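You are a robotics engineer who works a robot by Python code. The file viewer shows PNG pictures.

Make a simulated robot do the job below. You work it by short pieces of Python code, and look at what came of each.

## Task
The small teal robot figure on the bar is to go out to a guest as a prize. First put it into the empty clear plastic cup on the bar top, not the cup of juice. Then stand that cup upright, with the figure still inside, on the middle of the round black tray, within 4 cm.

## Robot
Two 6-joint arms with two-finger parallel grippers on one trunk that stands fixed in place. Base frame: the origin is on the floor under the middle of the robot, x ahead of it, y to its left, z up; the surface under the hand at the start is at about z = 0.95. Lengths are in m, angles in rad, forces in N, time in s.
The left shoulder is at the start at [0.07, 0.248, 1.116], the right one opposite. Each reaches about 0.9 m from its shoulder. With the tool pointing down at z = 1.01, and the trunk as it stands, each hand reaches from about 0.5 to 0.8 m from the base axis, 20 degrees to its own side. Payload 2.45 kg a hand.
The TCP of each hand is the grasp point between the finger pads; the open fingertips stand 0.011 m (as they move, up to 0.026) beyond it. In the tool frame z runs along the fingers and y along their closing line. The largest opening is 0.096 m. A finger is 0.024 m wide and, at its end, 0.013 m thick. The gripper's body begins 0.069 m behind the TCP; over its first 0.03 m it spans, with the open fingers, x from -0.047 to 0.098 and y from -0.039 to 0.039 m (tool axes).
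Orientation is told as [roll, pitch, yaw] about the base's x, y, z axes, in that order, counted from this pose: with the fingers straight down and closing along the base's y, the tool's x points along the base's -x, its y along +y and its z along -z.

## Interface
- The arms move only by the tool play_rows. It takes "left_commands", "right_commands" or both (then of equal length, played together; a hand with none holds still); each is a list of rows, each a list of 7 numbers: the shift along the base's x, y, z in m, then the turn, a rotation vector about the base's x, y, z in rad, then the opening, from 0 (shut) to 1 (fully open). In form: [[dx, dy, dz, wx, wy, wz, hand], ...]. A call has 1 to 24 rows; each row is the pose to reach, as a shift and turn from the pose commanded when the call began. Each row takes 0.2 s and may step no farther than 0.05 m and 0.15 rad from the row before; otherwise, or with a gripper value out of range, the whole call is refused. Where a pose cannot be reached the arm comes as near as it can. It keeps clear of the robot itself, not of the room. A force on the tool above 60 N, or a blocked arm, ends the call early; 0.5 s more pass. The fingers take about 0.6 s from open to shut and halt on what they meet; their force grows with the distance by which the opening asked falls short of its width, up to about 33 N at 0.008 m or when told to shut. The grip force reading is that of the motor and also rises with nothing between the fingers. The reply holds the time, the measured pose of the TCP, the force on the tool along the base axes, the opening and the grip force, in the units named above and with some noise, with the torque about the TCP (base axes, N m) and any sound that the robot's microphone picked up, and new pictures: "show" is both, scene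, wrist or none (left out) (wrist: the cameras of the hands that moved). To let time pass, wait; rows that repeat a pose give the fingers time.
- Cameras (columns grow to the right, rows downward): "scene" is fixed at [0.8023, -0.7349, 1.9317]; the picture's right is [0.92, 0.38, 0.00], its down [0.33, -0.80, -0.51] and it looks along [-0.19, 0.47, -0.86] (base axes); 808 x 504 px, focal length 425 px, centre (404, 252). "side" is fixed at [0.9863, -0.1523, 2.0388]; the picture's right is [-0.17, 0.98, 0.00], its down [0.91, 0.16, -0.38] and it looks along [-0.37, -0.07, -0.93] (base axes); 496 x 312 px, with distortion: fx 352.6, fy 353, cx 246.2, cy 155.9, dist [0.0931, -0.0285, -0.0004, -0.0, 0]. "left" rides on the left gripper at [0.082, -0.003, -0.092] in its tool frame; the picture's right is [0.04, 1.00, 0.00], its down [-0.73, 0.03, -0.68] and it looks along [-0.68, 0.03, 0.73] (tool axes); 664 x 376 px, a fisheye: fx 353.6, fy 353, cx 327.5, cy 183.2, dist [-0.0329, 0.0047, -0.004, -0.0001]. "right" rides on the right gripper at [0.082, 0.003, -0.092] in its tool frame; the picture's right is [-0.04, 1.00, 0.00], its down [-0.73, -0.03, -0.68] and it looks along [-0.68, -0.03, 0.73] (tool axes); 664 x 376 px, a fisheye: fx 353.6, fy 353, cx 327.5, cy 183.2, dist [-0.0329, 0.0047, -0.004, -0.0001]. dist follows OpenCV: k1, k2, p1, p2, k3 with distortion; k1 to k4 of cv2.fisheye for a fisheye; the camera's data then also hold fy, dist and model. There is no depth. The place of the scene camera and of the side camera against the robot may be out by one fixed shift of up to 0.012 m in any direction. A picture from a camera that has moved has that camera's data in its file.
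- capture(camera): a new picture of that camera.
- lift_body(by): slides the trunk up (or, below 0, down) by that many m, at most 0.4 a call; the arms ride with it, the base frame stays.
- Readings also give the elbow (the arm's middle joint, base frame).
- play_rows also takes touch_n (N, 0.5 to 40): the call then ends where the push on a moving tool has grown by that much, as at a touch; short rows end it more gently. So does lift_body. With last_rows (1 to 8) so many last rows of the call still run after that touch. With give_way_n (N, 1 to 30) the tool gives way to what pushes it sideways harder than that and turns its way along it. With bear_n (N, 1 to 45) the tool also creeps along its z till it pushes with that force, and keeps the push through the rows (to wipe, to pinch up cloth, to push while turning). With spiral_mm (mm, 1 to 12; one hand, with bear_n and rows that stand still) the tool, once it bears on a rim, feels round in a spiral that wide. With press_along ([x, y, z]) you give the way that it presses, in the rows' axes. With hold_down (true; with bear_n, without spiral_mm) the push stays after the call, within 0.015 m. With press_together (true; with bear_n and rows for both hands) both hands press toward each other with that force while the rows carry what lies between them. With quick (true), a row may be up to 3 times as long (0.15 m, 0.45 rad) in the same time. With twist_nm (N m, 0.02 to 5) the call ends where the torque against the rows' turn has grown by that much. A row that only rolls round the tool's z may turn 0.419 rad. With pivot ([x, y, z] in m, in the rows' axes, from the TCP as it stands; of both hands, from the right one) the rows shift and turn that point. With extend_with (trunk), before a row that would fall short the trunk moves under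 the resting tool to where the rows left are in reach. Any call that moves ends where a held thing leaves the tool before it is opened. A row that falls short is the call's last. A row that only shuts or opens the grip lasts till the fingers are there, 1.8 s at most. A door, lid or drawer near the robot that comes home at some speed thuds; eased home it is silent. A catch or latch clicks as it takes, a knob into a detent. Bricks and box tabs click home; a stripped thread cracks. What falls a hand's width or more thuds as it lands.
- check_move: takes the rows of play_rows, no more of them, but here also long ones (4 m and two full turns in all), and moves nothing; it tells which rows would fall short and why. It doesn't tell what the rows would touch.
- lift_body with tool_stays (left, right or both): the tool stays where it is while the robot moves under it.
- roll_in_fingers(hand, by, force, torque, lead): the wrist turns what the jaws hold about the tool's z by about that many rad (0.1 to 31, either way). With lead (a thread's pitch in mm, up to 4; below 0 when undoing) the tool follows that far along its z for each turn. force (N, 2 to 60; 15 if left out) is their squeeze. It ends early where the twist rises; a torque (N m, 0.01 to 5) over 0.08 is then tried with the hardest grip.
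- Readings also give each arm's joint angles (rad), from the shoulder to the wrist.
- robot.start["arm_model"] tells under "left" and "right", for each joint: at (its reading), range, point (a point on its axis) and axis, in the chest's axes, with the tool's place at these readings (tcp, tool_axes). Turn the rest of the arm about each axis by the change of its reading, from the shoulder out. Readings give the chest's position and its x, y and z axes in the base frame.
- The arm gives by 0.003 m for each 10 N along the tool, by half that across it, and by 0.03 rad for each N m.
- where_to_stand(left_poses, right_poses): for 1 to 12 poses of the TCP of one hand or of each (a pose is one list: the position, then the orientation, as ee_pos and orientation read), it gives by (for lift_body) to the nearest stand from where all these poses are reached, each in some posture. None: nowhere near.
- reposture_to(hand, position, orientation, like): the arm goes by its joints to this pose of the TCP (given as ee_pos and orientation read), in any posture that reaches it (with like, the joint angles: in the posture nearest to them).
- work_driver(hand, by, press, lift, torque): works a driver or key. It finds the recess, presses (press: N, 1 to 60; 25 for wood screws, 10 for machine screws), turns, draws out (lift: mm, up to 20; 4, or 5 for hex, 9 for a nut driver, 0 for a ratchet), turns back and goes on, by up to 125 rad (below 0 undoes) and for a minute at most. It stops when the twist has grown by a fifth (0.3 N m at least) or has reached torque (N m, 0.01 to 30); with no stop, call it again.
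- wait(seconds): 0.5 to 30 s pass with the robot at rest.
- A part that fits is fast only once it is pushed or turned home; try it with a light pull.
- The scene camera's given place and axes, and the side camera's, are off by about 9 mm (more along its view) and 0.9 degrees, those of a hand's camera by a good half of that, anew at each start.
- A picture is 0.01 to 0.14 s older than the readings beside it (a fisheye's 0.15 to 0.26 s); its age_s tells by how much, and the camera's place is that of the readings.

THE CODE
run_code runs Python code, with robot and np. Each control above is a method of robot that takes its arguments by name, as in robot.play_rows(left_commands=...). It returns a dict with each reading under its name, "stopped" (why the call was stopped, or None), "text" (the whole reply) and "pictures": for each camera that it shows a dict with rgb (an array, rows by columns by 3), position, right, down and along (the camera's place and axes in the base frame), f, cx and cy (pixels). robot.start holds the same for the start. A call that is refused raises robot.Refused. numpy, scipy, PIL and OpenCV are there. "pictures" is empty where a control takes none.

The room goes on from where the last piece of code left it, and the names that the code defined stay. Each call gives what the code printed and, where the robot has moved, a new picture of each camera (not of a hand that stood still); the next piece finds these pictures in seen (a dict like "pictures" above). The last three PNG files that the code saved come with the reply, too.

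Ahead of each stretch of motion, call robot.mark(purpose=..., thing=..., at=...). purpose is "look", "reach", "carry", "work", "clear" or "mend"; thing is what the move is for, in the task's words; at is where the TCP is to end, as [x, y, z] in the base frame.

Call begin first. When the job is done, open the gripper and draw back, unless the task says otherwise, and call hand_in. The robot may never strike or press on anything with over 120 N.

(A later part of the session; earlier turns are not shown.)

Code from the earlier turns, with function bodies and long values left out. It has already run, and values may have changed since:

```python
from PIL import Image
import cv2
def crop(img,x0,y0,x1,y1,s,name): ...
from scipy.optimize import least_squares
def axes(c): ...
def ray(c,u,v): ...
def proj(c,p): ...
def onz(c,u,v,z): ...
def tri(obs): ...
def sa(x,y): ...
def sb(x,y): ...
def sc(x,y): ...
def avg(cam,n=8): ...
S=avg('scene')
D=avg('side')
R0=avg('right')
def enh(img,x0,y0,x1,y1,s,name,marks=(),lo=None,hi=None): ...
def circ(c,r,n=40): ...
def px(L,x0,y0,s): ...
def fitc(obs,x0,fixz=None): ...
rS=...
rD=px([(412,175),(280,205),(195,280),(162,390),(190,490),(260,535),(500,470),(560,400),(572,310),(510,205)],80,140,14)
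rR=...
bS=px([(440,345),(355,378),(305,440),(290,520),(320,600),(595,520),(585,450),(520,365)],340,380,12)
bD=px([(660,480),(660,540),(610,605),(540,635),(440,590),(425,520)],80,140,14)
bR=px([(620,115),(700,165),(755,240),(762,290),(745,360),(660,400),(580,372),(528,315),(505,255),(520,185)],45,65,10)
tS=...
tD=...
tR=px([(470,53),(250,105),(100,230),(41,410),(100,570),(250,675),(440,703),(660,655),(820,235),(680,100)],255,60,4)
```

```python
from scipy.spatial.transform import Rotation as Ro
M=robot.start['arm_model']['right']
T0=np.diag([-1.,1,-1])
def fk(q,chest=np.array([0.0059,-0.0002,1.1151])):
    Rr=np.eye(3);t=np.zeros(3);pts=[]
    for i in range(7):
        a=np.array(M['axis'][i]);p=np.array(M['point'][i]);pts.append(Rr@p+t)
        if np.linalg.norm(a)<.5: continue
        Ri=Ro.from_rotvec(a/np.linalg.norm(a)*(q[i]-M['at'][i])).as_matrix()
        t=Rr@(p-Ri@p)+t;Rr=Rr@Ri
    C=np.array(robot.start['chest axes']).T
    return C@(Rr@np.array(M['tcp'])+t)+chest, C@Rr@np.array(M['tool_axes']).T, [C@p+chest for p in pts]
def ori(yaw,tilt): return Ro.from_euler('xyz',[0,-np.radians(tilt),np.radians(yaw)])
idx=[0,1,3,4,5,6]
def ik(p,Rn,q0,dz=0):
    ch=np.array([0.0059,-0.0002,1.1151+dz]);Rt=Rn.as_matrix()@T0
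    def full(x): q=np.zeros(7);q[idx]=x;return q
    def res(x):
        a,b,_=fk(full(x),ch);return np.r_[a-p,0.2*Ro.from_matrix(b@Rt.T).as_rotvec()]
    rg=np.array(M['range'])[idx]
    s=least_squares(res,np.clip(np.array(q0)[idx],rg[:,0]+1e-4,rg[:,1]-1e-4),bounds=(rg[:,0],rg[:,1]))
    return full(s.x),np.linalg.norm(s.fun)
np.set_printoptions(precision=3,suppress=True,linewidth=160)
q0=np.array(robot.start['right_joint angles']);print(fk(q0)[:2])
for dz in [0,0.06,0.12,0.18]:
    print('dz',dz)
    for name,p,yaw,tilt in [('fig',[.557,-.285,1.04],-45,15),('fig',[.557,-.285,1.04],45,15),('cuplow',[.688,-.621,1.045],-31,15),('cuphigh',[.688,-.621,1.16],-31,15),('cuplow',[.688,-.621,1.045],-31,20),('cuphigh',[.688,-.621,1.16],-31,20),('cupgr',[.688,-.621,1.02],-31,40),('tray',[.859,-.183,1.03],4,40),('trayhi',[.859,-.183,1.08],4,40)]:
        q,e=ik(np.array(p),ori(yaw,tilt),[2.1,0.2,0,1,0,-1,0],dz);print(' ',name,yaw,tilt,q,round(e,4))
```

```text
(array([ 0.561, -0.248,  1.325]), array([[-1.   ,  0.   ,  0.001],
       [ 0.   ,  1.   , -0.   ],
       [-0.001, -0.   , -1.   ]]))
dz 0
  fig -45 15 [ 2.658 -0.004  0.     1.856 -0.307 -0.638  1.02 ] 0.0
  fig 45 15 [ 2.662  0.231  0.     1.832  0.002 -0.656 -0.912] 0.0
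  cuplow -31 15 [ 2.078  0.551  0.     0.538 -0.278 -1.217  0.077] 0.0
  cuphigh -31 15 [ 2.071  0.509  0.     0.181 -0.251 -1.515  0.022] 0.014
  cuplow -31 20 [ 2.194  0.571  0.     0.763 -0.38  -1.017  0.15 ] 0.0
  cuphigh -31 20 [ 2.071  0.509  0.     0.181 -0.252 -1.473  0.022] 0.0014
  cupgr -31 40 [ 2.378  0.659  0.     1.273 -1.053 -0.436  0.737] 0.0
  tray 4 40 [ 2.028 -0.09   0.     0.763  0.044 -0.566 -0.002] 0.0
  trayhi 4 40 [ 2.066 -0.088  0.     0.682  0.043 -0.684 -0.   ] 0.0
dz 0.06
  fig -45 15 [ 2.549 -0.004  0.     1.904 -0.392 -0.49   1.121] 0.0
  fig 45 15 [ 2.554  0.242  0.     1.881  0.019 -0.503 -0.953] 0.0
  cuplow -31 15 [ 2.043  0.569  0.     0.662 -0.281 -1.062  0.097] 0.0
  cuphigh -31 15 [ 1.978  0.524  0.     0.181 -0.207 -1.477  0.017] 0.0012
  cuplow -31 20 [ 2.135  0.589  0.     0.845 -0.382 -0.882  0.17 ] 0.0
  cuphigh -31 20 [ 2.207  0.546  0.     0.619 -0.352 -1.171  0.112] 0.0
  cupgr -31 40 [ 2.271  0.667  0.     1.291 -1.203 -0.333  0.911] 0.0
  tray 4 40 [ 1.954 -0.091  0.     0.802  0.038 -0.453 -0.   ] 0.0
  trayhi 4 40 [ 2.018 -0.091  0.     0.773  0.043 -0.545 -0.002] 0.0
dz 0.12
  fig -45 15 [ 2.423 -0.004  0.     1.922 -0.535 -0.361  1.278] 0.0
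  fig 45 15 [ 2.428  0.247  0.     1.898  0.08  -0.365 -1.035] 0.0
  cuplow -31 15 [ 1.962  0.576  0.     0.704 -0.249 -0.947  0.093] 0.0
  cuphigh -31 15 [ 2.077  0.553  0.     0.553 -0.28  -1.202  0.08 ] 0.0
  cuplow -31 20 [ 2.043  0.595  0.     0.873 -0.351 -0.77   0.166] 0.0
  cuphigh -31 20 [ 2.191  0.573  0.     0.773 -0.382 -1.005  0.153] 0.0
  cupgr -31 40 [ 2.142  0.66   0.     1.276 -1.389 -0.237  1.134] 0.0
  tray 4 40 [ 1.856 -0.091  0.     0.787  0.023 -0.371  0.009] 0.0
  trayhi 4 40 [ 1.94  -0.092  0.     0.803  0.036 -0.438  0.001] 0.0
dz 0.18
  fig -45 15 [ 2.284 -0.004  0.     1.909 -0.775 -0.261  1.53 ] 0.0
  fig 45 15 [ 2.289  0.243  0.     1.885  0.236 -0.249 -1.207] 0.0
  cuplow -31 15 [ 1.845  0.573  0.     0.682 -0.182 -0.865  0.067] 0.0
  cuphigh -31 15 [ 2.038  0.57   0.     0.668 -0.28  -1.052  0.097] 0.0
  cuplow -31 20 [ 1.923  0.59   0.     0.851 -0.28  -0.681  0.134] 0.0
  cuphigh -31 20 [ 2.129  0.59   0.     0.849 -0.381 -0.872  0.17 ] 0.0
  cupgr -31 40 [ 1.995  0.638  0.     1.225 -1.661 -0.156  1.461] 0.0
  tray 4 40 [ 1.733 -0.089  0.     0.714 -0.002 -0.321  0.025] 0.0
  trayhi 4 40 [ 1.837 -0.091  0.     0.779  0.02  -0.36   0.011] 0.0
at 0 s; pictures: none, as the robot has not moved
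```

```python
cmd={'p':np.array([0.5632,-0.2478,1.3236]),'R':Ro.from_euler('xyz',[0.001,0.003,-0.001]),'g':1.0}
def ease(n):
    t=np.arange(1,n+1)/n; return 0.5-0.5*np.cos(np.pi*t)
def line(p,Rn,g,n,frm=None):
    p0,R_0,g0=(cmd['p'],cmd['R'],cmd['g']) if frm is None else frm
    rv=(Rn*R_0.inv()).as_rotvec()
    return [(p0+(np.array(p)-p0)*s,Ro.from_rotvec(rv*s)*R_0,g0+(g-g0)*s) for s in ease(n)]
def rows(poses):
    return [[*map(float,p-cmd['p']),*map(float,(Rn*cmd['R'].inv()).as_rotvec()),float(np.clip(g,0,1))] for p,Rn,g in poses]
def rep(r):
    global last; last=r
    print('t',r['time_s'],'stopped',r['stopped'],'pos',r['right_ee_pos'],'ori',np.degrees(r['right_orientation']),'F',r['right_wrist_force'],'w',r['right_width'],'gf',r['right_finger_force'],'q',r['right_joint angles'],'chest',r['chest position'])
def play(poses,**kw):
    r=robot.play_rows(right_commands=rows(poses),**kw)
    cmd['p'],cmd['R'],cmd['g']=np.array(poses[-1][0],float),poses[-1][1],poses[-1][2]
    rep(r);print('cmd',cmd['p'],np.degrees(cmd['R'].as_euler('xyz')));return r
def chk(poses):
    r=robot.check_move(right_commands=rows(poses));print(r['text'])
def tz(Rn): return Rn.apply([0,0,-1.])
Rg=ori(-45,15);G=np.array([.557,-.285,1.04]);pre=G-0.07*tz(Rg)
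ps=line(pre,Rg,0.62,10);chk(ps)
robot.mark(purpose='reach',thing='teal robot figure',at=G.tolist())
r=play(ps);print(r['text'])
```

```text
every row is in reach
t 3.3 stopped None pos [0.5423, -0.2731, 1.1071] ori [ -0.115 -15.011 -44.92 ] F [-0.1, -0.4, 0.9] w 0.0594 gf 0.0 q [2.798, -0.044, 0.0, 1.824, -0.208, -0.799, 0.934] chest [0.0055, -0.0001, 1.1151]
cmd [ 0.544 -0.272  1.108] [ -0. -15. -45.]
time_s: 3.3
left_ee_pos: [0.5635, 0.2485, 1.265]
left_orientation: [0.001, 0.002, 0.001]
left_wrist_force: [0.3, 0.3, 0.4]
left_torque: [0.01, 0.03, -0.01]
left_width: 0.0958
left_finger_force: 0.0
left_joint angles: [2.735, 0.0, 0.0, 1.182, 0.0, -1.552, 0.0]
left_elbow: [0.2455, 0.2458, 1.4485]
right_ee_pos: [0.5423, -0.2731, 1.1071]
right_orientation: [-0.002, -0.262, -0.784]
right_wrist_force: [-0.1, -0.4, 0.9]
right_torque: [0.01, 0.0, -0.01]
right_width: 0.0594
right_finger_force: 0.0
right_joint angles: [2.798, -0.044, 0.0, 1.824, -0.208, -0.799, 0.934]
right_elbow: [0.2267, -0.2335, 1.4571]
right joints allow a turn about the tool's z of: [1.92, -3.84]
trunk travel left (down, up): [-0.6, 0.24]
chest position: [0.0055, -0.0001, 1.1151]
chest axes: [[1.0, 0.0, -0.0034], [0.0, 1.0, -0.0001], [0.0034, 0.0001, 1.0]]
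at 3 s; pictures: scene, right, side
```

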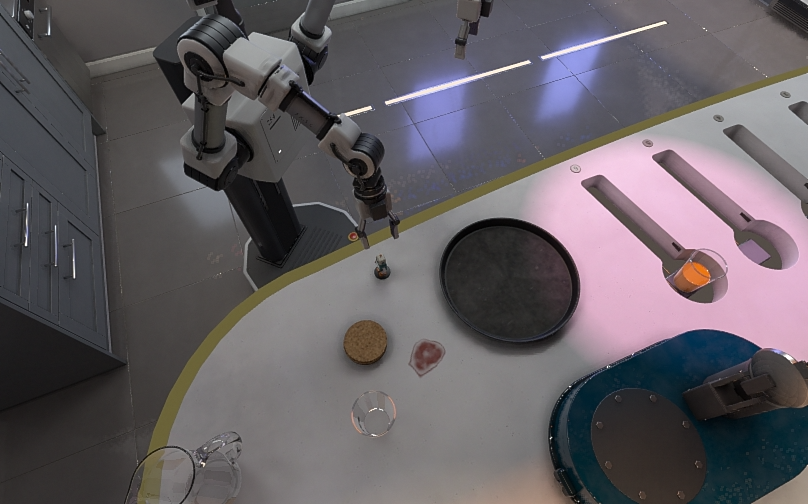

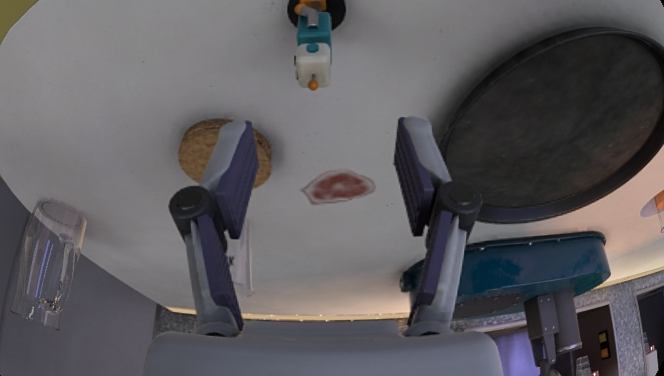

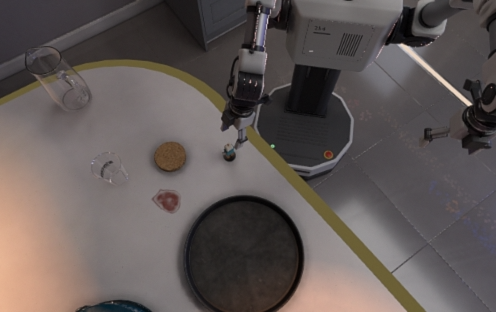

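```python
R1=avg('right');S1=avg('scene');D1=avg('side')
print({k:v for k,v in R1.items() if k!='rgb'})
enh(R1['rgb'],270,0,360,100,10,'a.png',lo=0,hi=200)
enh(S1['rgb'],340,180,420,290,9,'b.png',lo=0,hi=200)
enh(R1['rgb'],150,100,510,376,3,'c.png',lo=0,hi=170)
```

```text
{'position': array([ 0.471, -0.197,  1.176]), 'right': array([0.733, 0.68 , 0.008]), 'down': array([ 0.359, -0.396,  0.845]), 'along': array([ 0.578, -0.617, -0.534]), 'f': 353.6, 'cx': 327.5, 'cy': 183.2, 'fy': 353.0, 'dist': array([-0.033,  0.005, -0.004, -0.   ]), 'model': 'fisheye', 'age_s': 0.245}
at 3 s; pictures: a.png, b.png, c.png
```

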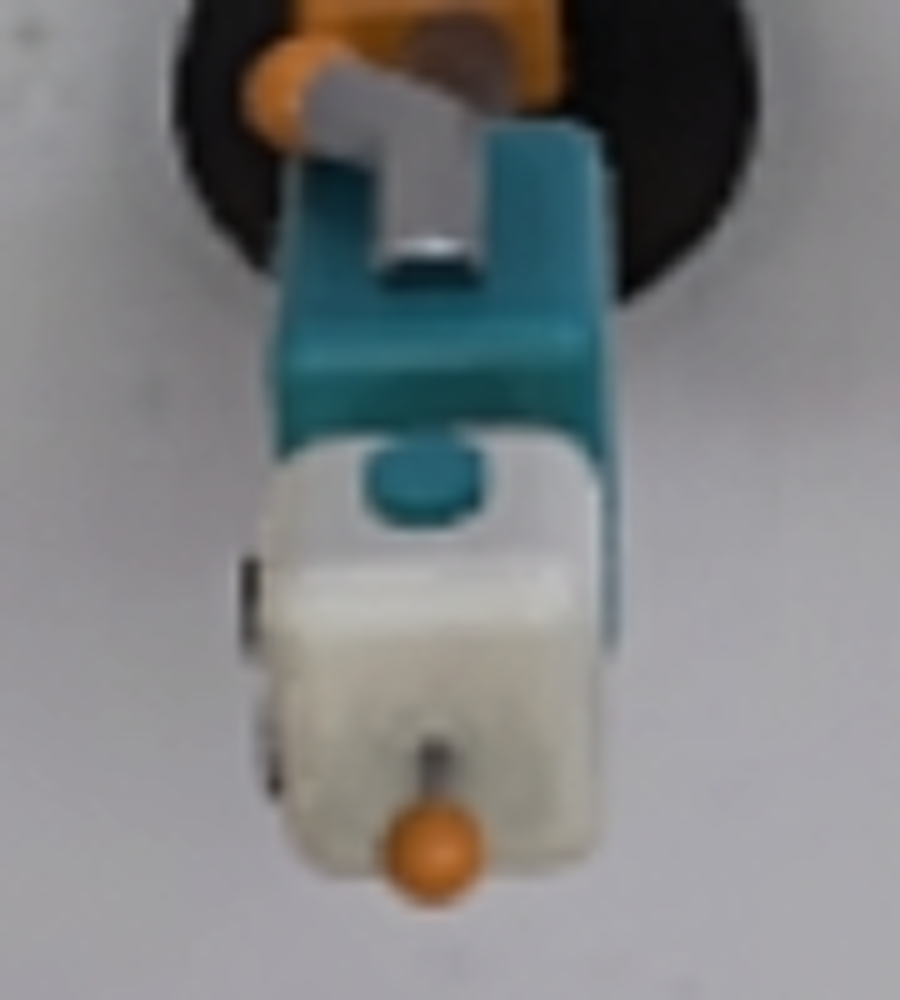

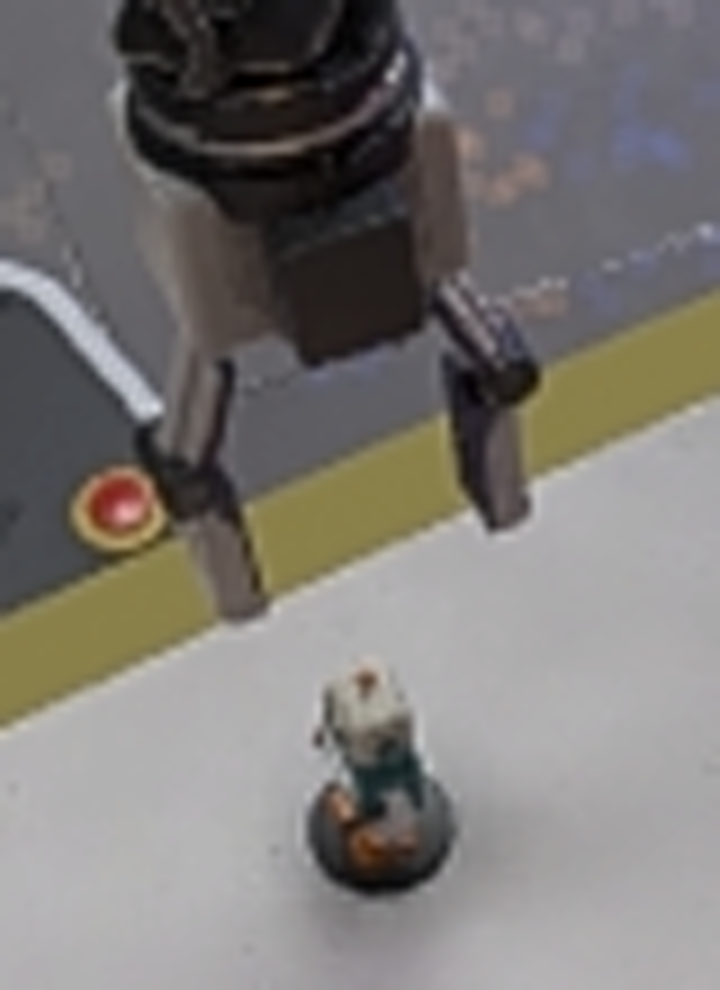

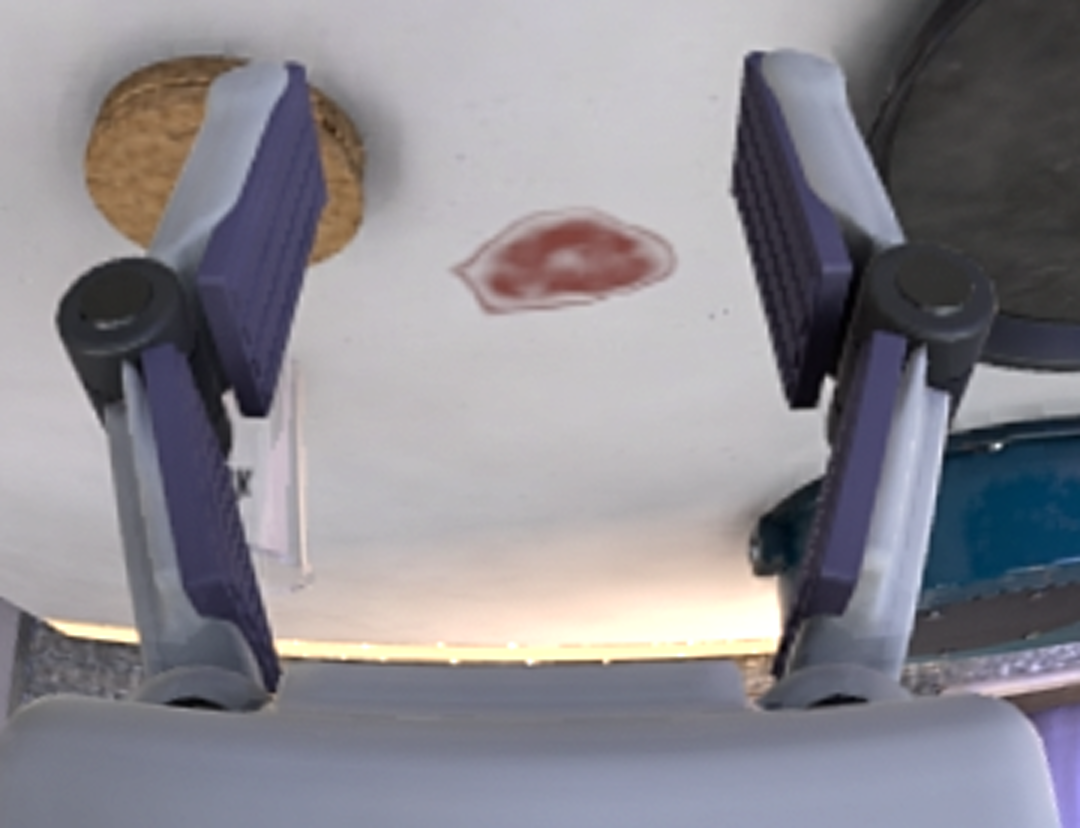

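```python
def toolT(r): return np.array(r['right_ee_pos']),Ro.from_euler('xyz',r['right_orientation']).as_matrix()@T0
p1,Rt1=toolT(last)
def totool(c,p,Rt):
    d=dict(c);d['position']=Rt.T@(c['position']-p)
    for k in ['right','down','along']: d[k]=Rt.T@c[k]
    return d
Ct=totool(R1,p1,Rt1);print(Ct['position'],axes(Ct))
def onplane(c,u,v,ax,val):
    o,d=ray(c,u,v);return o+d*(val-o[ax])/d[ax]
fl=px([(303,66),(327,200),(222,283),(266,416)],150,100,3);fr=px([(748,55),(733,190),(823,267),(791,407)],150,100,3)
for a,b in zip(fl,fr):
    # pair known to be 0.0594 apart along y
    o,da=ray(Ct,*a);_,db=ray(Ct,*b)
    s=least_squares(lambda t:(o+db*t[1])-(o+da*t[0])-[0,0.0594,0],[.1,.1]);print((o+da*s.x[0])*1000,(o+db*s.x[1])*1000)
for n,pt in [('kn L c',(112,295)),('kn L out',(57,310)),('kn R c',(935,280)),('kn R out',(997,295)),('tip L out',(210,90)),('tip R out',(843,70)),('L out',(150,250)),('R out',(903,240))]:
    print(n,onplane(Ct,*px([pt],150,100,3)[0],0,0.013)*1000)
ball=[(R1,*px([(434,853)],270,0,10)[0]),(S,*px([(372,280)],360,240,18)[0]),(D,*px([(360,255)],210,132,20)[0])]
print('ball',tri(ball))
print('tip1',tri([sa(502,737),sb(432,475),sc(585,440),(R1,*px([(450,270)],150,100,3)[0])]))
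print('tip2',tri([sa(444,669),sb(483,416),sc(603,362)]))
print('hole',tri([sa(530,615),sb(540,475),sc(703,415),(R1,*px([(568,260)],150,100,3)[0])]))
enh(D1['rgb'],205,85,275,170,10,'a.png',lo=0,hi=200)
Image.fromarray(R1['rgb']).resize((1328,752),Image.BICUBIC).save('b.png')
```

```text
[ 0.083  0.003 -0.093] [[-0.039  0.999  0.   ]
 [-0.734 -0.028 -0.678]
 [-0.678 -0.027  0.735]]
[  8.283 -30.558  25.032] [ 7.834 28.837 24.749]
[-14.904 -30.894  24.553] [-15.147  28.505  24.352]
[ 12.003 -30.534 -20.345] [ 11.962  28.866 -20.385]
[ -9.421 -30.803 -20.218] [ -9.648  28.594 -20.505]
kn L c [ 13.    -41.776 -22.766]
kn L out [ 13.    -47.542 -24.794]
kn R c [ 13.     39.534 -23.797]
kn R out [ 13.     45.531 -26.193]
tip L out [ 13.    -39.826  13.34 ]
tip R out [13.    38.525 13.124]
L out [ 13.   -39.33 -16.19]
R out [ 13.     37.699 -17.942]
ball (array([ 0.553, -0.286,  1.041]), [array([11.1,  0.8]), array([-0.8,  1.5]), array([ 0.3, -1.3])])
tip1 (array([ 0.736, -0.503,  0.939]), [array([-4.3,  3.6]), array([ 0. , -1.8]), array([ 0.7, -5.1]), array([15.8,  5.4])])
tip2 (array([ 0.706, -0.479,  0.953]), [array([-0.5,  1.1]), array([ 0.3, -0.8]), array([1.7, 1.4])])
hole (array([ 0.732, -0.443,  0.955]), [array([-1.9,  1.7]), array([-0.3, -1.3]), array([0.8, 0.3]), array([ 6.8, -0. ])])
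at 3 s; pictures: a.png, b.png
```

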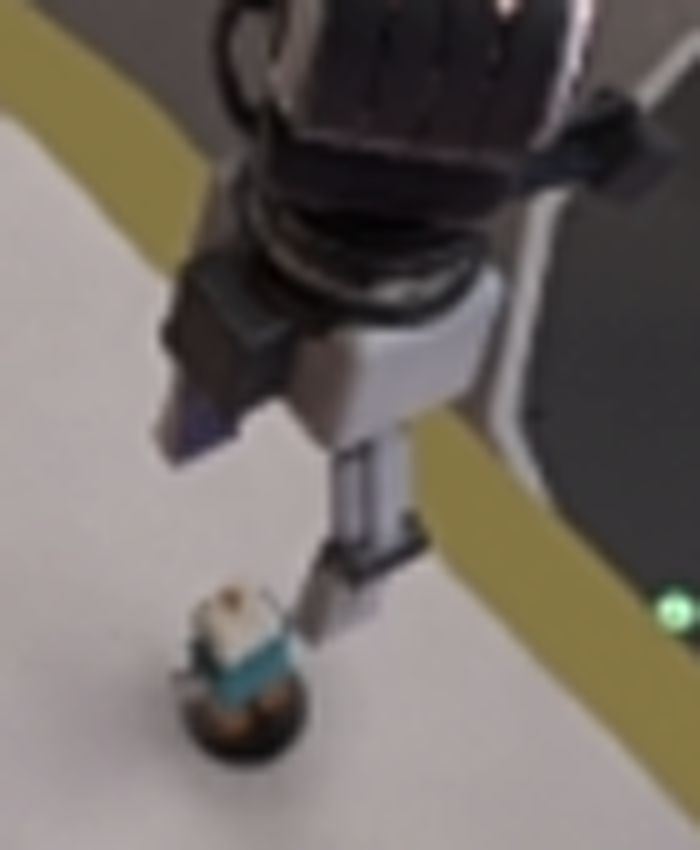

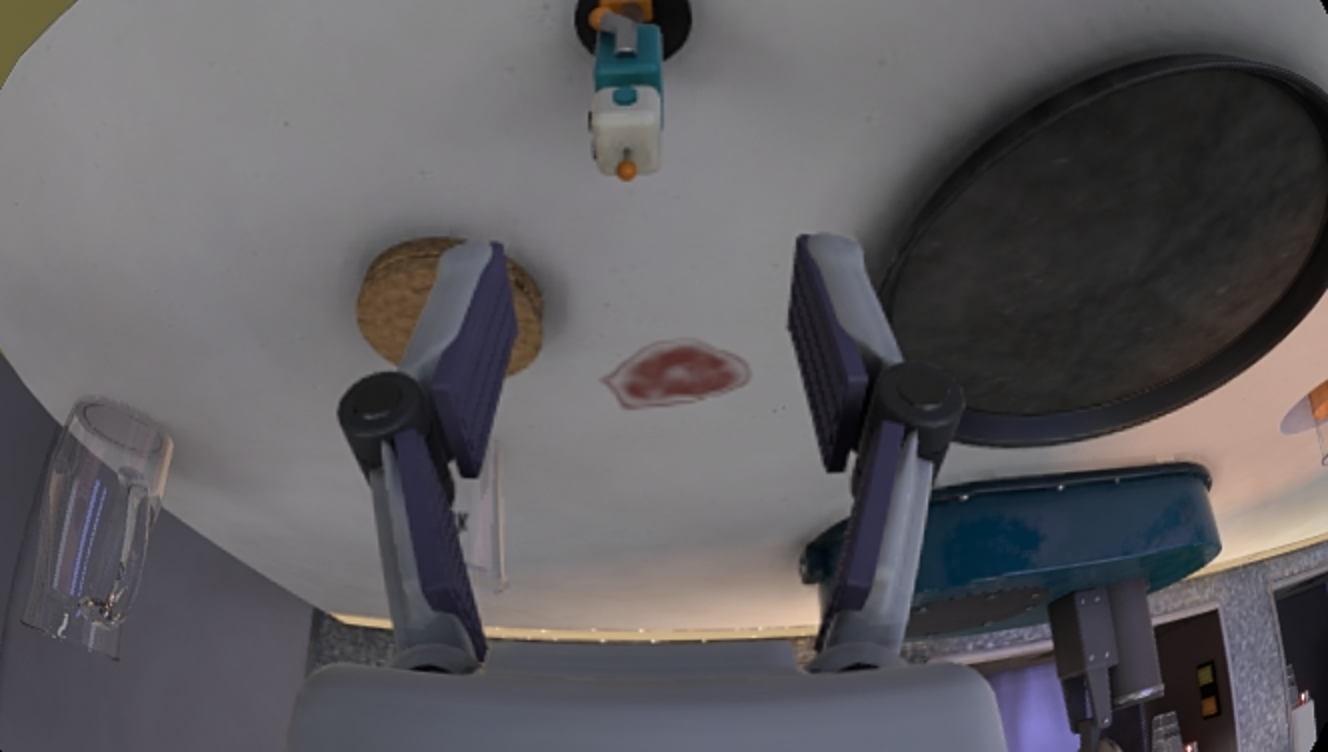

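```python
p0,Rt0=toolT(robot.start)
C_nom=dict(Ct); C_nom['position']=np.array([0.082,0.003,-0.092])
def adj(c,x):
    d=dict(c);Q=Ro.from_rotvec(x[3:]).as_matrix();d['position']=np.array(c['position'])+x[:3]
    for k in ['right','down','along']: d[k]=Q@np.array(c[k])
    return d
def fromtool(c,p,Rt):
    d=dict(c);d['position']=Rt@c['position']+p
    for k in ['right','down','along']: d[k]=Rt@c[k]
    return d
HP={'R0':(p0,Rt0),'R1':(p1,Rt1)}
def P1(x,y,x0,y0,s): return px([(x,y)],x0,y0,s)[0]
PTS={
 'tip1':{'S':sa(502,737)[1:],'D':sb(432,475)[1:],'R0':sc(585,440)[1:],'R1':P1(490,314,150,100,3)},
 'tip2':{'S':sa(444,669)[1:],'D':sb(483,416)[1:],'R0':sc(603,362)[1:],'R1':P1(450,270,150,100,3)},
 'hole':{'S':sa(530,615)[1:],'D':sb(540,475)[1:],'R0':sc(703,415)[1:],'R1':P1(568,260,150,100,3)},
 'ball':{'S':P1(372,280,360,240,18),'D':P1(360,255,210,132,20),'R1':P1(434,853,270,0,10)},
 'sp1':{'S':P1(641,375,430,205,6),'D':P1(541,570,170,185,6),'R0':P1(574,511,255,60,4)},
 'sp2':{'S':P1(668,270,430,205,6),'D':P1(658,590,170,185,6),'R0':P1(693,506,255,60,4)},
 'trc':{'S':P1(482,432,430,205,6),'D':P1(450,420,170,185,6),'R0':P1(462,408,255,60,4)},
}
CIR={'rim':([('S',rS),('D',rD),('R0',rR)],[.688,-.621,.042,1.054]),'base':([('S',bS),('D',bD),('R0',bR)],[.688,-.621,.027,.951]),'tray':([('S',tS),('D',tD),('R0',tR)],[.859,-.183,.174,.98])}
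# points fixed in the tool, seen by fixed cameras: (cam, hand pose, tool point, pixel)
TP=[('S','R1',[0,-0.036,0.023],P1(243,610,340,180,9)),('S','R1',[0,0.036,0.023],P1(507,520,340,180,9)),('D','R1',[0,0.036,0.023],P1(335,622,205,85,10))]
def cams(x):
    H=adj(C_nom,x[12:18]);d={'S':adj(S,x[:6]),'D':adj(D,x[6:12]),'H':H}
    for k,(p,Rt) in HP.items(): d[k]=fromtool(H,p,Rt)
    return d
def bundle():
    global CAM,SOL,Hc
    nom=cams(np.zeros(18));names=list(PTS);cn=list(CIR)
    x0=np.r_[np.zeros(18),np.concatenate([tri([(nom[k],*v) for k,v in PTS[n].items()])[0] for n in names]),np.concatenate([CIR[n][1] for n in cn]),0.023,-0.021,0.011,0.011]
    def res(x):
        c=cams(x);r=[x[0:3]/.008,x[3:6]/.01,x[6:9]/.008,x[9:12]/.01,x[12:15]/.003,x[15:18]/.006];i=18
        for n in names:
            for k,v in PTS[n].items(): r.append((proj(c[k],x[i:i+3])[0]-v)/(0.5 if k in 'SD' else 1.0))
            i+=3
        for n in cn:
            for k,pts in CIR[n][0]:
                r.append([(np.hypot(*(onz(c[k],u,v,x[i+3])[:2]-x[i:i+2]))-x[i+2])/.002 for u,v in pts])
            i+=4
        zt,zr,wt,wr=x[i:i+4]
        for sg,f in [(-1,fl),(1,fr)]:
            Q=[[wt,sg*.0297,zt],[-wt,sg*.0297,zt],[wr,sg*.0297,zr],[-wr,sg*.0297,zr]]
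            r.append(((proj(c['H'],Q)-f)/1.5).ravel())
        r.append([(zt-.023)/.002])
        for k,h,q,v in TP: r.append((proj(c[k],HP[h][0]+HP[h][1]@np.array(q))[0]-v)/1.2)
        return np.concatenate([np.ravel(a) for a in r])
    s=least_squares(res,x0,loss='soft_l1');x=s.x;CAM=cams(x);Hc=CAM['H'];SOL={};i=18
    print('cost',s.cost,len(s.fun));print(x[:18].reshape(3,6)*1000)
    for n in names: SOL[n]=x[i:i+3];print(n,np.round(x[i:i+3]*1000,1),[(k,np.round(proj(CAM[k],x[i:i+3])[0]-v,1).tolist()) for k,v in PTS[n].items()]);i+=3
    for n in cn: SOL[n]=x[i:i+4];print(n,np.round(x[i:i+4]*1000,1));i+=4
    print(x[i:]*1000)
bundle()
```

```text
cost 28.574489222731607 183
[[ -4.378   6.433 -14.95   -9.544  10.436  -9.277]
 [ -6.573  -1.642 -18.951  -5.646   6.934  -5.927]
 [  0.598   1.246  -3.888   2.472  17.08   -4.238]]
tip1 [ 731.  -500.   948.8] [('S', [-0.0, -0.1]), ('D', [-0.1, -0.1]), ('R0', [-0.1, 0.4]), ('R1', [0.1, -0.4])]
tip2 [ 695.6 -481.9  950.1] [('S', [-0.1, 0.1]), ('D', [-0.0, -0.2]), ('R0', [-0.3, -0.0]), ('R1', [1.2, -0.1])]
hole [ 723.2 -444.   951.2] [('S', [-0.2, -0.0]), ('D', [-0.0, 0.1]), ('R0', [-0.0, 0.1]), ('R1', [0.1, 0.0])]
ball [ 548.1 -288.5 1039. ] [('S', [0.2, 0.1]), ('D', [0.2, -0.1]), ('R1', [-0.1, 0.0])]
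sp1 [ 909.5 -131.6  952.9] [('S', [-0.1, 0.1]), ('D', [-0.0, -0.0]), ('R0', [0.3, 0.2])]
sp2 [908.6 -75.9 952.6] [('S', [-0.0, 0.1]), ('D', [0.1, -0.0]), ('R0', [0.0, 0.2])]
trc [ 850.6 -185.1  954. ] [('S', [-1.4, 0.2]), ('D', [0.1, 0.2]), ('R0', [0.6, 1.4])]
rim [ 679.1 -622.2   41.4 1053.8]
base [ 677.8 -622.5   27.1  948.8]
tray [ 848.1 -189.4  171.8  972.8]
[ 21.843 -19.302  11.364  10.921]
at 3 s; pictures: none, as the robot has not moved
```

```python
c=CAM['R1'];B=SOL['ball']
ef=np.array([.7071,-.7071,0]);ec=np.array([.7071,.7071,0])
def onpl(c,u,v,n,p):
    o,d=ray(c,u,v);return o+d*((p-o)@n)/(d@n)
def loc(p): return np.round(np.array([(p-B)@ef,(p-B)@ec,p[2]])*1000,1)
a=onpl(c,*P1(434,748,270,0,10),ef,B);print('antenna root',loc(a));zt=a[2]
for n,pt in [('near edge',(430,590)),('far edge',(500,870)),('L near',(268,620)),('L far',(285,810)),('R near',(600,620)),('R far',(603,820)),('eye1',(243,600)),('eye2',(262,760))]:
    print(n,loc(onz(c,*P1(*pt,270,0,10),zt-0.002)))
for n,pt,off in [('head bottom',(430,432),-.011),('ear',(425,470),-.013),('body top L',(280,360),-.014),('body top R',(598,335),-.014),('body bot R',(598,125),-.014),('hand',(290,90),-.017)]:
    print(n,loc(onpl(c,*P1(*pt,270,0,10),ef,B+ef*off)))
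bp=px([(175,90),(190,170),(230,240),(275,280),(625,300),(700,245),(745,170),(758,90),(745,10),(190,10)],270,0,10)
for z in [.95,.956]: print(fitc([(c,bp)],[.548,-.288,.02,z],z))
print('body near edge',loc(onz(c,*P1(300,362,270,0,10),1.006)),loc(onz(c,*P1(580,330,270,0,10),1.006)),'body right edge',loc(onz(c,*P1(605,350,270,0,10),1.006)),loc(onz(c,*P1(622,640,270,0,10),1.006)))
print('head near edge',loc(onz(c,*P1(310,595,270,0,10),zt-.001)),loc(onz(c,*P1(550,585,270,0,10),zt-.001)))
print('tcp',loc(p1))
```

```text
antenna root [   0.    -0.2 1030.3]
near edge [  -9.2    0.1 1028.3]
far edge [  10.7    2.8 1028.3]
L near [  -7.7   -8.4 1028.3]
L far [   5.6   -8.8 1028.3]
R near [  -6.9    8.9 1028.3]
R far [   7.2    8.6 1028.3]
eye1 [  -9.1   -9.6 1028.3]
eye2 [   2.    -9.7 1028.3]
head bottom [ -11.    -0.1 1015.7]
ear [ -13.    -0.  1022.4]
body top L [ -14.    -8.2 1012.1]
body top R [ -14.     9.1 1010.8]
body bot R [-14.    9.3 985.8]
hand [-17.   -9.1 984.9]
(array([ 0.55 , -0.291,  0.021]), 0.0001)
(array([ 0.548, -0.289,  0.02 ]), 0.0001)
body near edge [  -9.9   -7.8 1006. ] [ -11.4    8.1 1006. ] body right edge [  -9.9    9.5 1006. ] [  11.5    9.9 1006. ]
head near edge [ -10.    -6.  1029.3] [ -10.     6.4 1029.3]
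tcp [ -15.     6.8 1107.1]
at 3 s; pictures: none, as the robot has not moved
```

```python
off=np.array(last['right_ee_pos'])-cmd['p'];print(off)
G=np.array([B[0],B[1],1.039])-0.002*ef
robot.mark(purpose='reach',thing='teal robot figure',at=G.tolist())
r=play(line(G-off,Rg,0.42,6))
R2=avg('right',4);enh(R2['rgb'],220,40,450,260,4,'a.png',lo=0,hi=200)
p2,Rt2=toolT(r);print(loc(p2))
```

```text
[-0.002 -0.001 -0.001]
t 5.0 stopped None pos [0.5464, -0.2849, 1.0398] ori [ -0.229 -14.897 -44.92 ] F [-0.7, -0.5, 0.8] w 0.0409 gf 0.1 q [2.686, -0.002, 0.0, 1.899, -0.318, -0.623, 1.026] chest [0.0056, -0.0001, 1.1151]
cmd [ 0.549 -0.286  1.04 ] [  0. -15. -45.]
[  -3.8    1.3 1039.8]
at 5 s; pictures: scene, right, side, a.png
```

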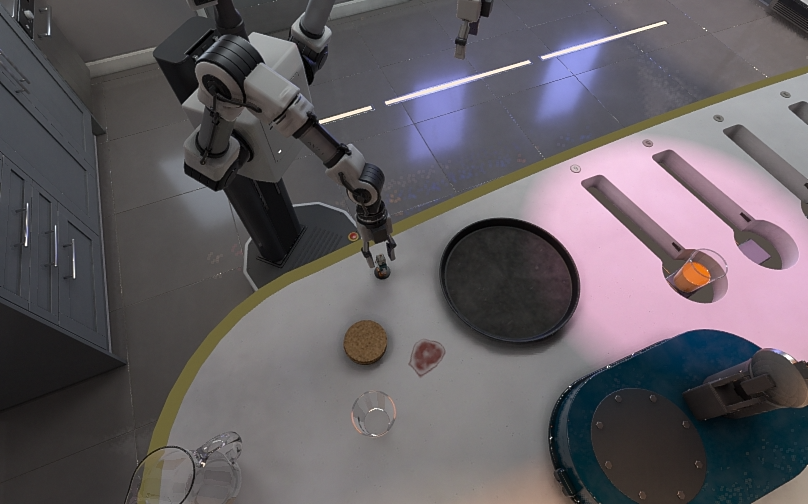

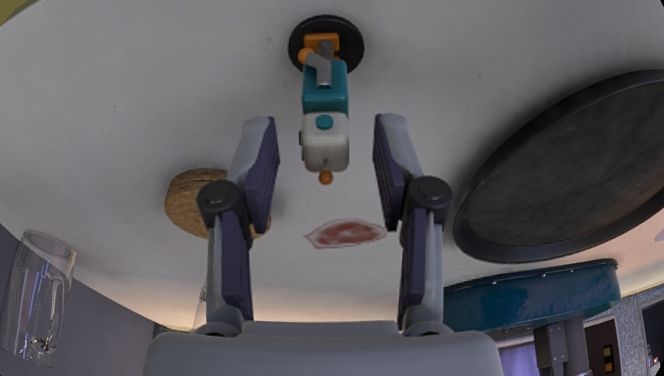

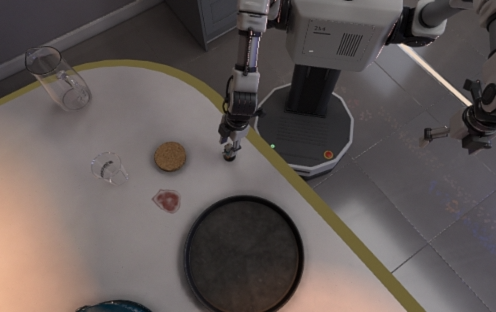

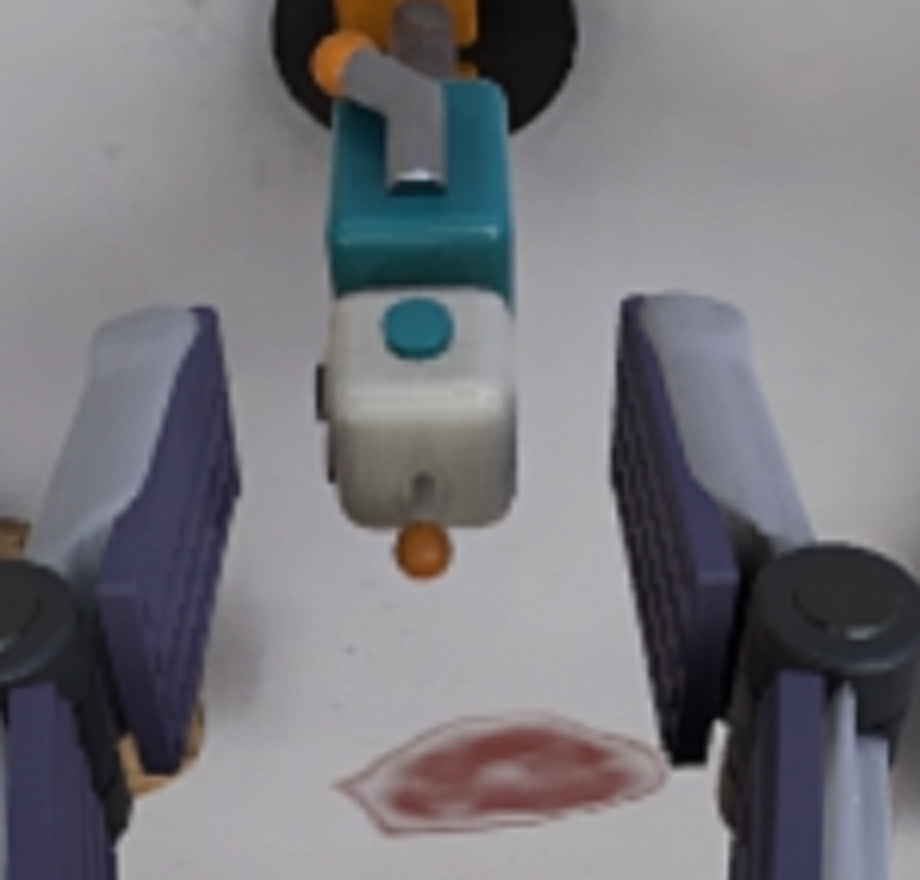

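```python
HP['R2']=(p2,Rt2)
PTS['ball']['R2']=P1(423,550,220,40,4)
PTS['tip2']['R2']=P1(334,786,220,40,4)
PTS['tip1']['R2']=P1(385,833,220,40,4)
PTS['hole']['R2']=P1(505,777,220,40,4)
PTS['ear']={'R1':P1(425,470,270,0,10),'R2':P1(418,326,220,40,4)}
PTS['hand']={'R1':P1(295,90,270,0,10),'R2':P1(344,64,220,40,4)}
bundle()
for n in ['ball','ear','hand']: print(n,Rt2.T@(SOL[n]-p2)*1000)
Bn=SOL['ball'];print('head centre in tool',Rt2.T@(np.array([Bn[0],Bn[1],SOL['ear'][2]])-p2)*1000)
```

```text
cost 36.3507273880969 199
[[ -5.376   5.482 -15.596  -7.766   9.572  -9.815]
 [ -6.429  -1.262 -17.811  -4.965   6.73   -6.129]
 [  0.67    0.757  -5.382  -0.568  18.68   -5.122]]
tip1 [ 730.9 -499.4  948.6] [('S', [-0.1, -0.1]), ('D', [-0.2, -0.1]), ('R0', [-0.2, 0.5]), ('R1', [-0.1, -0.8]), ('R2', [0.4, 0.2])]
tip2 [ 695.6 -481.1  950.3] [('S', [-0.1, 0.0]), ('D', [-0.1, -0.3]), ('R0', [-0.3, 0.3]), ('R1', [1.1, -0.3]), ('R2', [-0.0, 0.0])]
hole [ 723.3 -443.2  951.7] [('S', [-0.1, -0.1]), ('D', [-0.1, 0.1]), ('R0', [-0.1, 0.5]), ('R1', [0.1, -0.1]), ('R2', [-0.0, -0.1])]
ball [ 548.5 -287.7 1038.6] [('S', [0.4, 0.2]), ('D', [0.2, 0.1]), ('R1', [1.5, -1.6]), ('R2', [-1.3, 0.7])]
sp1 [ 909.7 -130.4  952.6] [('S', [-0.1, 0.1]), ('D', [0.0, -0.0]), ('R0', [0.1, 0.2])]
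sp2 [908.9 -74.6 952.4] [('S', [-0.0, 0.0]), ('D', [0.1, -0.0]), ('R0', [-0.2, 0.2])]
trc [ 850.8 -183.9  953.7] [('S', [-1.3, 0.2]), ('D', [0.1, 0.2]), ('R0', [0.5, 1.4])]
ear [ 540.8 -279.9 1020. ] [('R1', [2.1, -0.1]), ('R2', [-0.8, 0.1])]
hand [ 531.5 -282.   983.7] [('R1', [2.6, -0.0]), ('R2', [-0.9, 0.0])]
rim [ 679.  -621.6   41.4 1053.5]
base [ 677.7 -621.8   27.1  948.2]
tray [ 848.2 -188.2  172.1  972.4]
[ 20.874 -20.476  11.385  10.935]
ball [-2.991 -0.482  2.074]
ear [12.347 -0.288 17.251]
hand [26.623 -8.304 51.028]
head centre in tool [ 1.793 -0.41  20.059]
at 5 s; pictures: none, as the robot has not moved
```

```python
pg=cmd['p']+0.002*tz(Rg)+0.001*ef
robot.mark(purpose='reach',thing='teal robot figure',at=(pg+off).tolist())
r=play([(pg,Rg,0.30),(pg,Rg,0.20),(pg,Rg,0.12),(pg,Rg,0.12)])
R3=avg('right',4);enh(R3['rgb'],220,0,450,260,4,'a.png',lo=0,hi=200)
p3,Rt3=toolT(r)
```

```text
t 6.3 stopped None pos [0.5486, -0.2873, 1.0377] ori [ -0.229 -15.011 -44.92 ] F [-0.1, 0.4, 0.1] w 0.0194 gf 22.8 q [2.681, 0.002, 0.0, 1.899, -0.326, -0.618, 1.033] chest [0.0059, -0.0003, 1.1151]
cmd [ 0.55  -0.287  1.038] [  0. -15. -45.]
at 6 s; pictures: scene, right, side, a.png
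```

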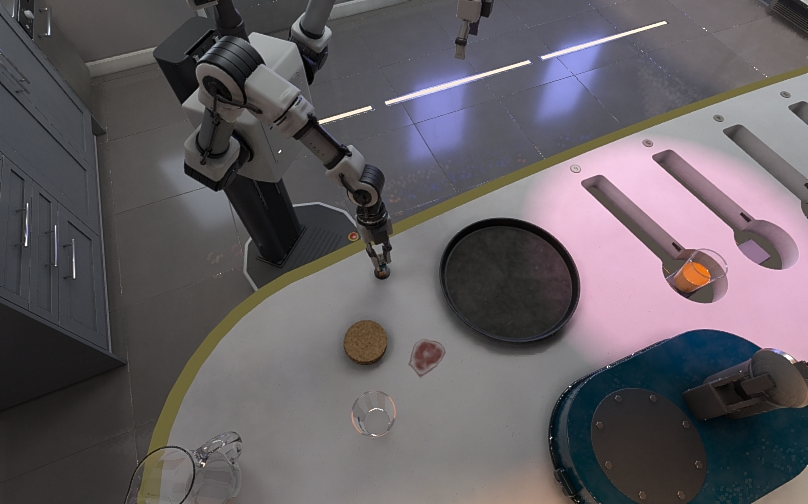

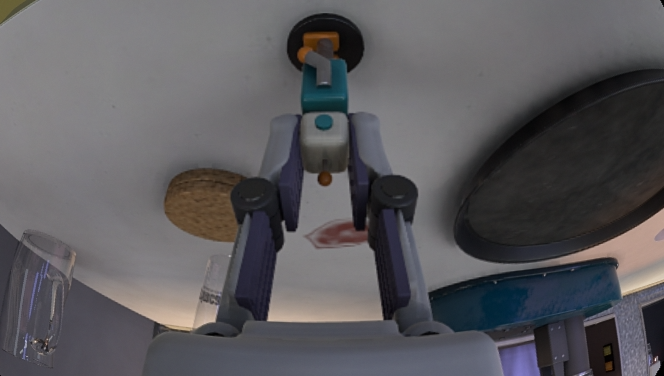

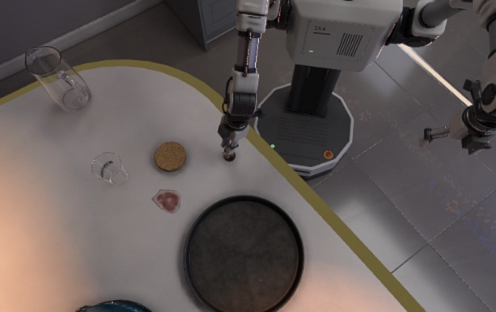

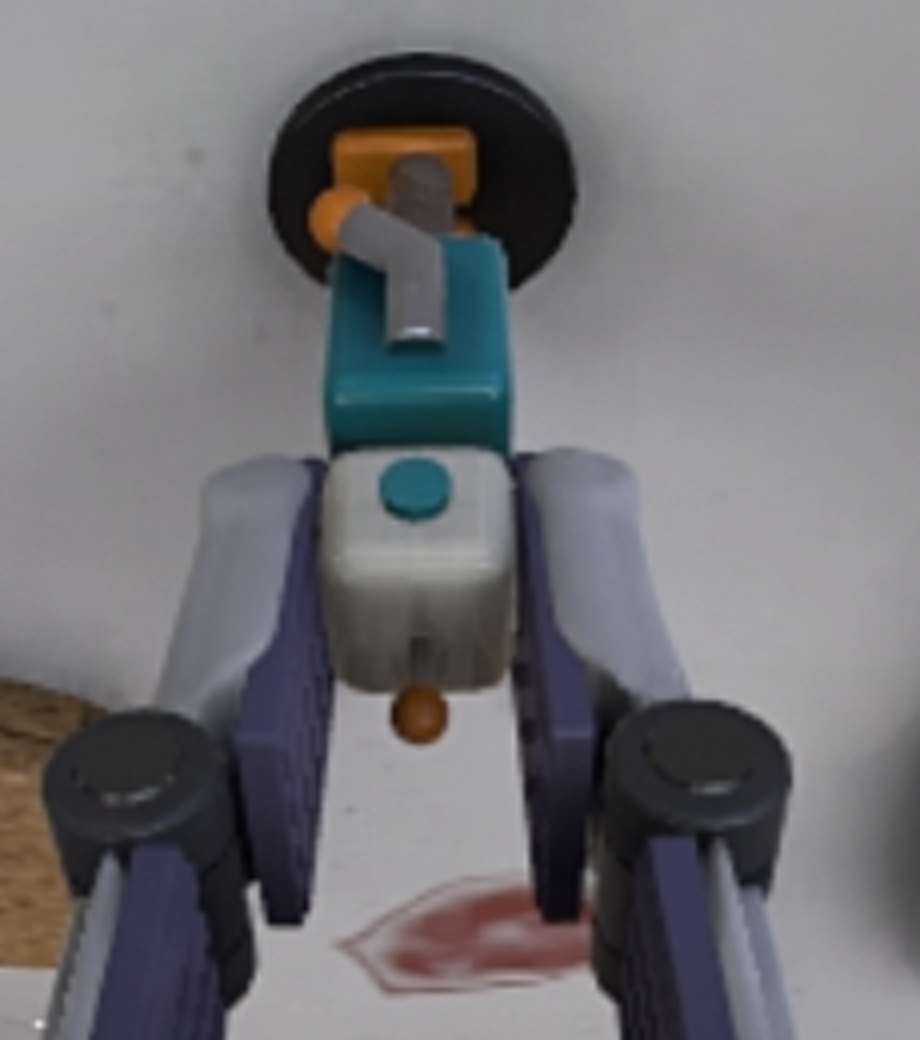

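```python
CUP=np.array([0.6785,-0.6217]);Rc=ori(-31,15)
robot.mark(purpose='carry',thing='teal robot figure',at=[CUP[0],CUP[1],1.04])
r=robot.lift_body(by=0.125);rep(r)
cmd['p']=cmd['p']+[0,0,0.125]
off=np.array(r['right_ee_pos'])-cmd['p'];print('off',off)
if r['stopped'] is None and r['right_width']>0.016 and abs(off[2])<0.005:
    ps=line(np.r_[CUP,1.163]-off,Rc,0.12,13);chk(ps)
    r=play(ps)
    R4=avg('right',8);p4,Rt4=toolT(r);S4=avg('scene');D4=avg('side')
    enh(R4['rgb'],220,0,450,200,5,'a.png',lo=0,hi=200)
```

```text
t 8.4 stopped None pos [0.5494, -0.2863, 1.1615] ori [ -0.229 -15.011 -44.92 ] F [0.2, 0.5, -0.4] w 0.0194 gf 23.3 q [2.683, 0.002, 0.0, 1.899, -0.326, -0.62, 1.033] chest [0.0047, -0.0003, 1.2384]
off [-0.     0.001 -0.001]
every row is in reach
t 11.5 stopped None pos [0.6758, -0.623, 1.1617] ori [ -0.229 -15.069 -31.054] F [0.1, 0.7, -0.6] w 0.0194 gf 23.0 q [2.171, 0.578, 0.0, 0.709, -0.353, -1.127, 0.117] chest [0.0048, -0.0011, 1.2392]
cmd [ 0.679 -0.623  1.164] [  0. -15. -31.]
at 11 s; pictures: scene, right, left, side, a.png
```

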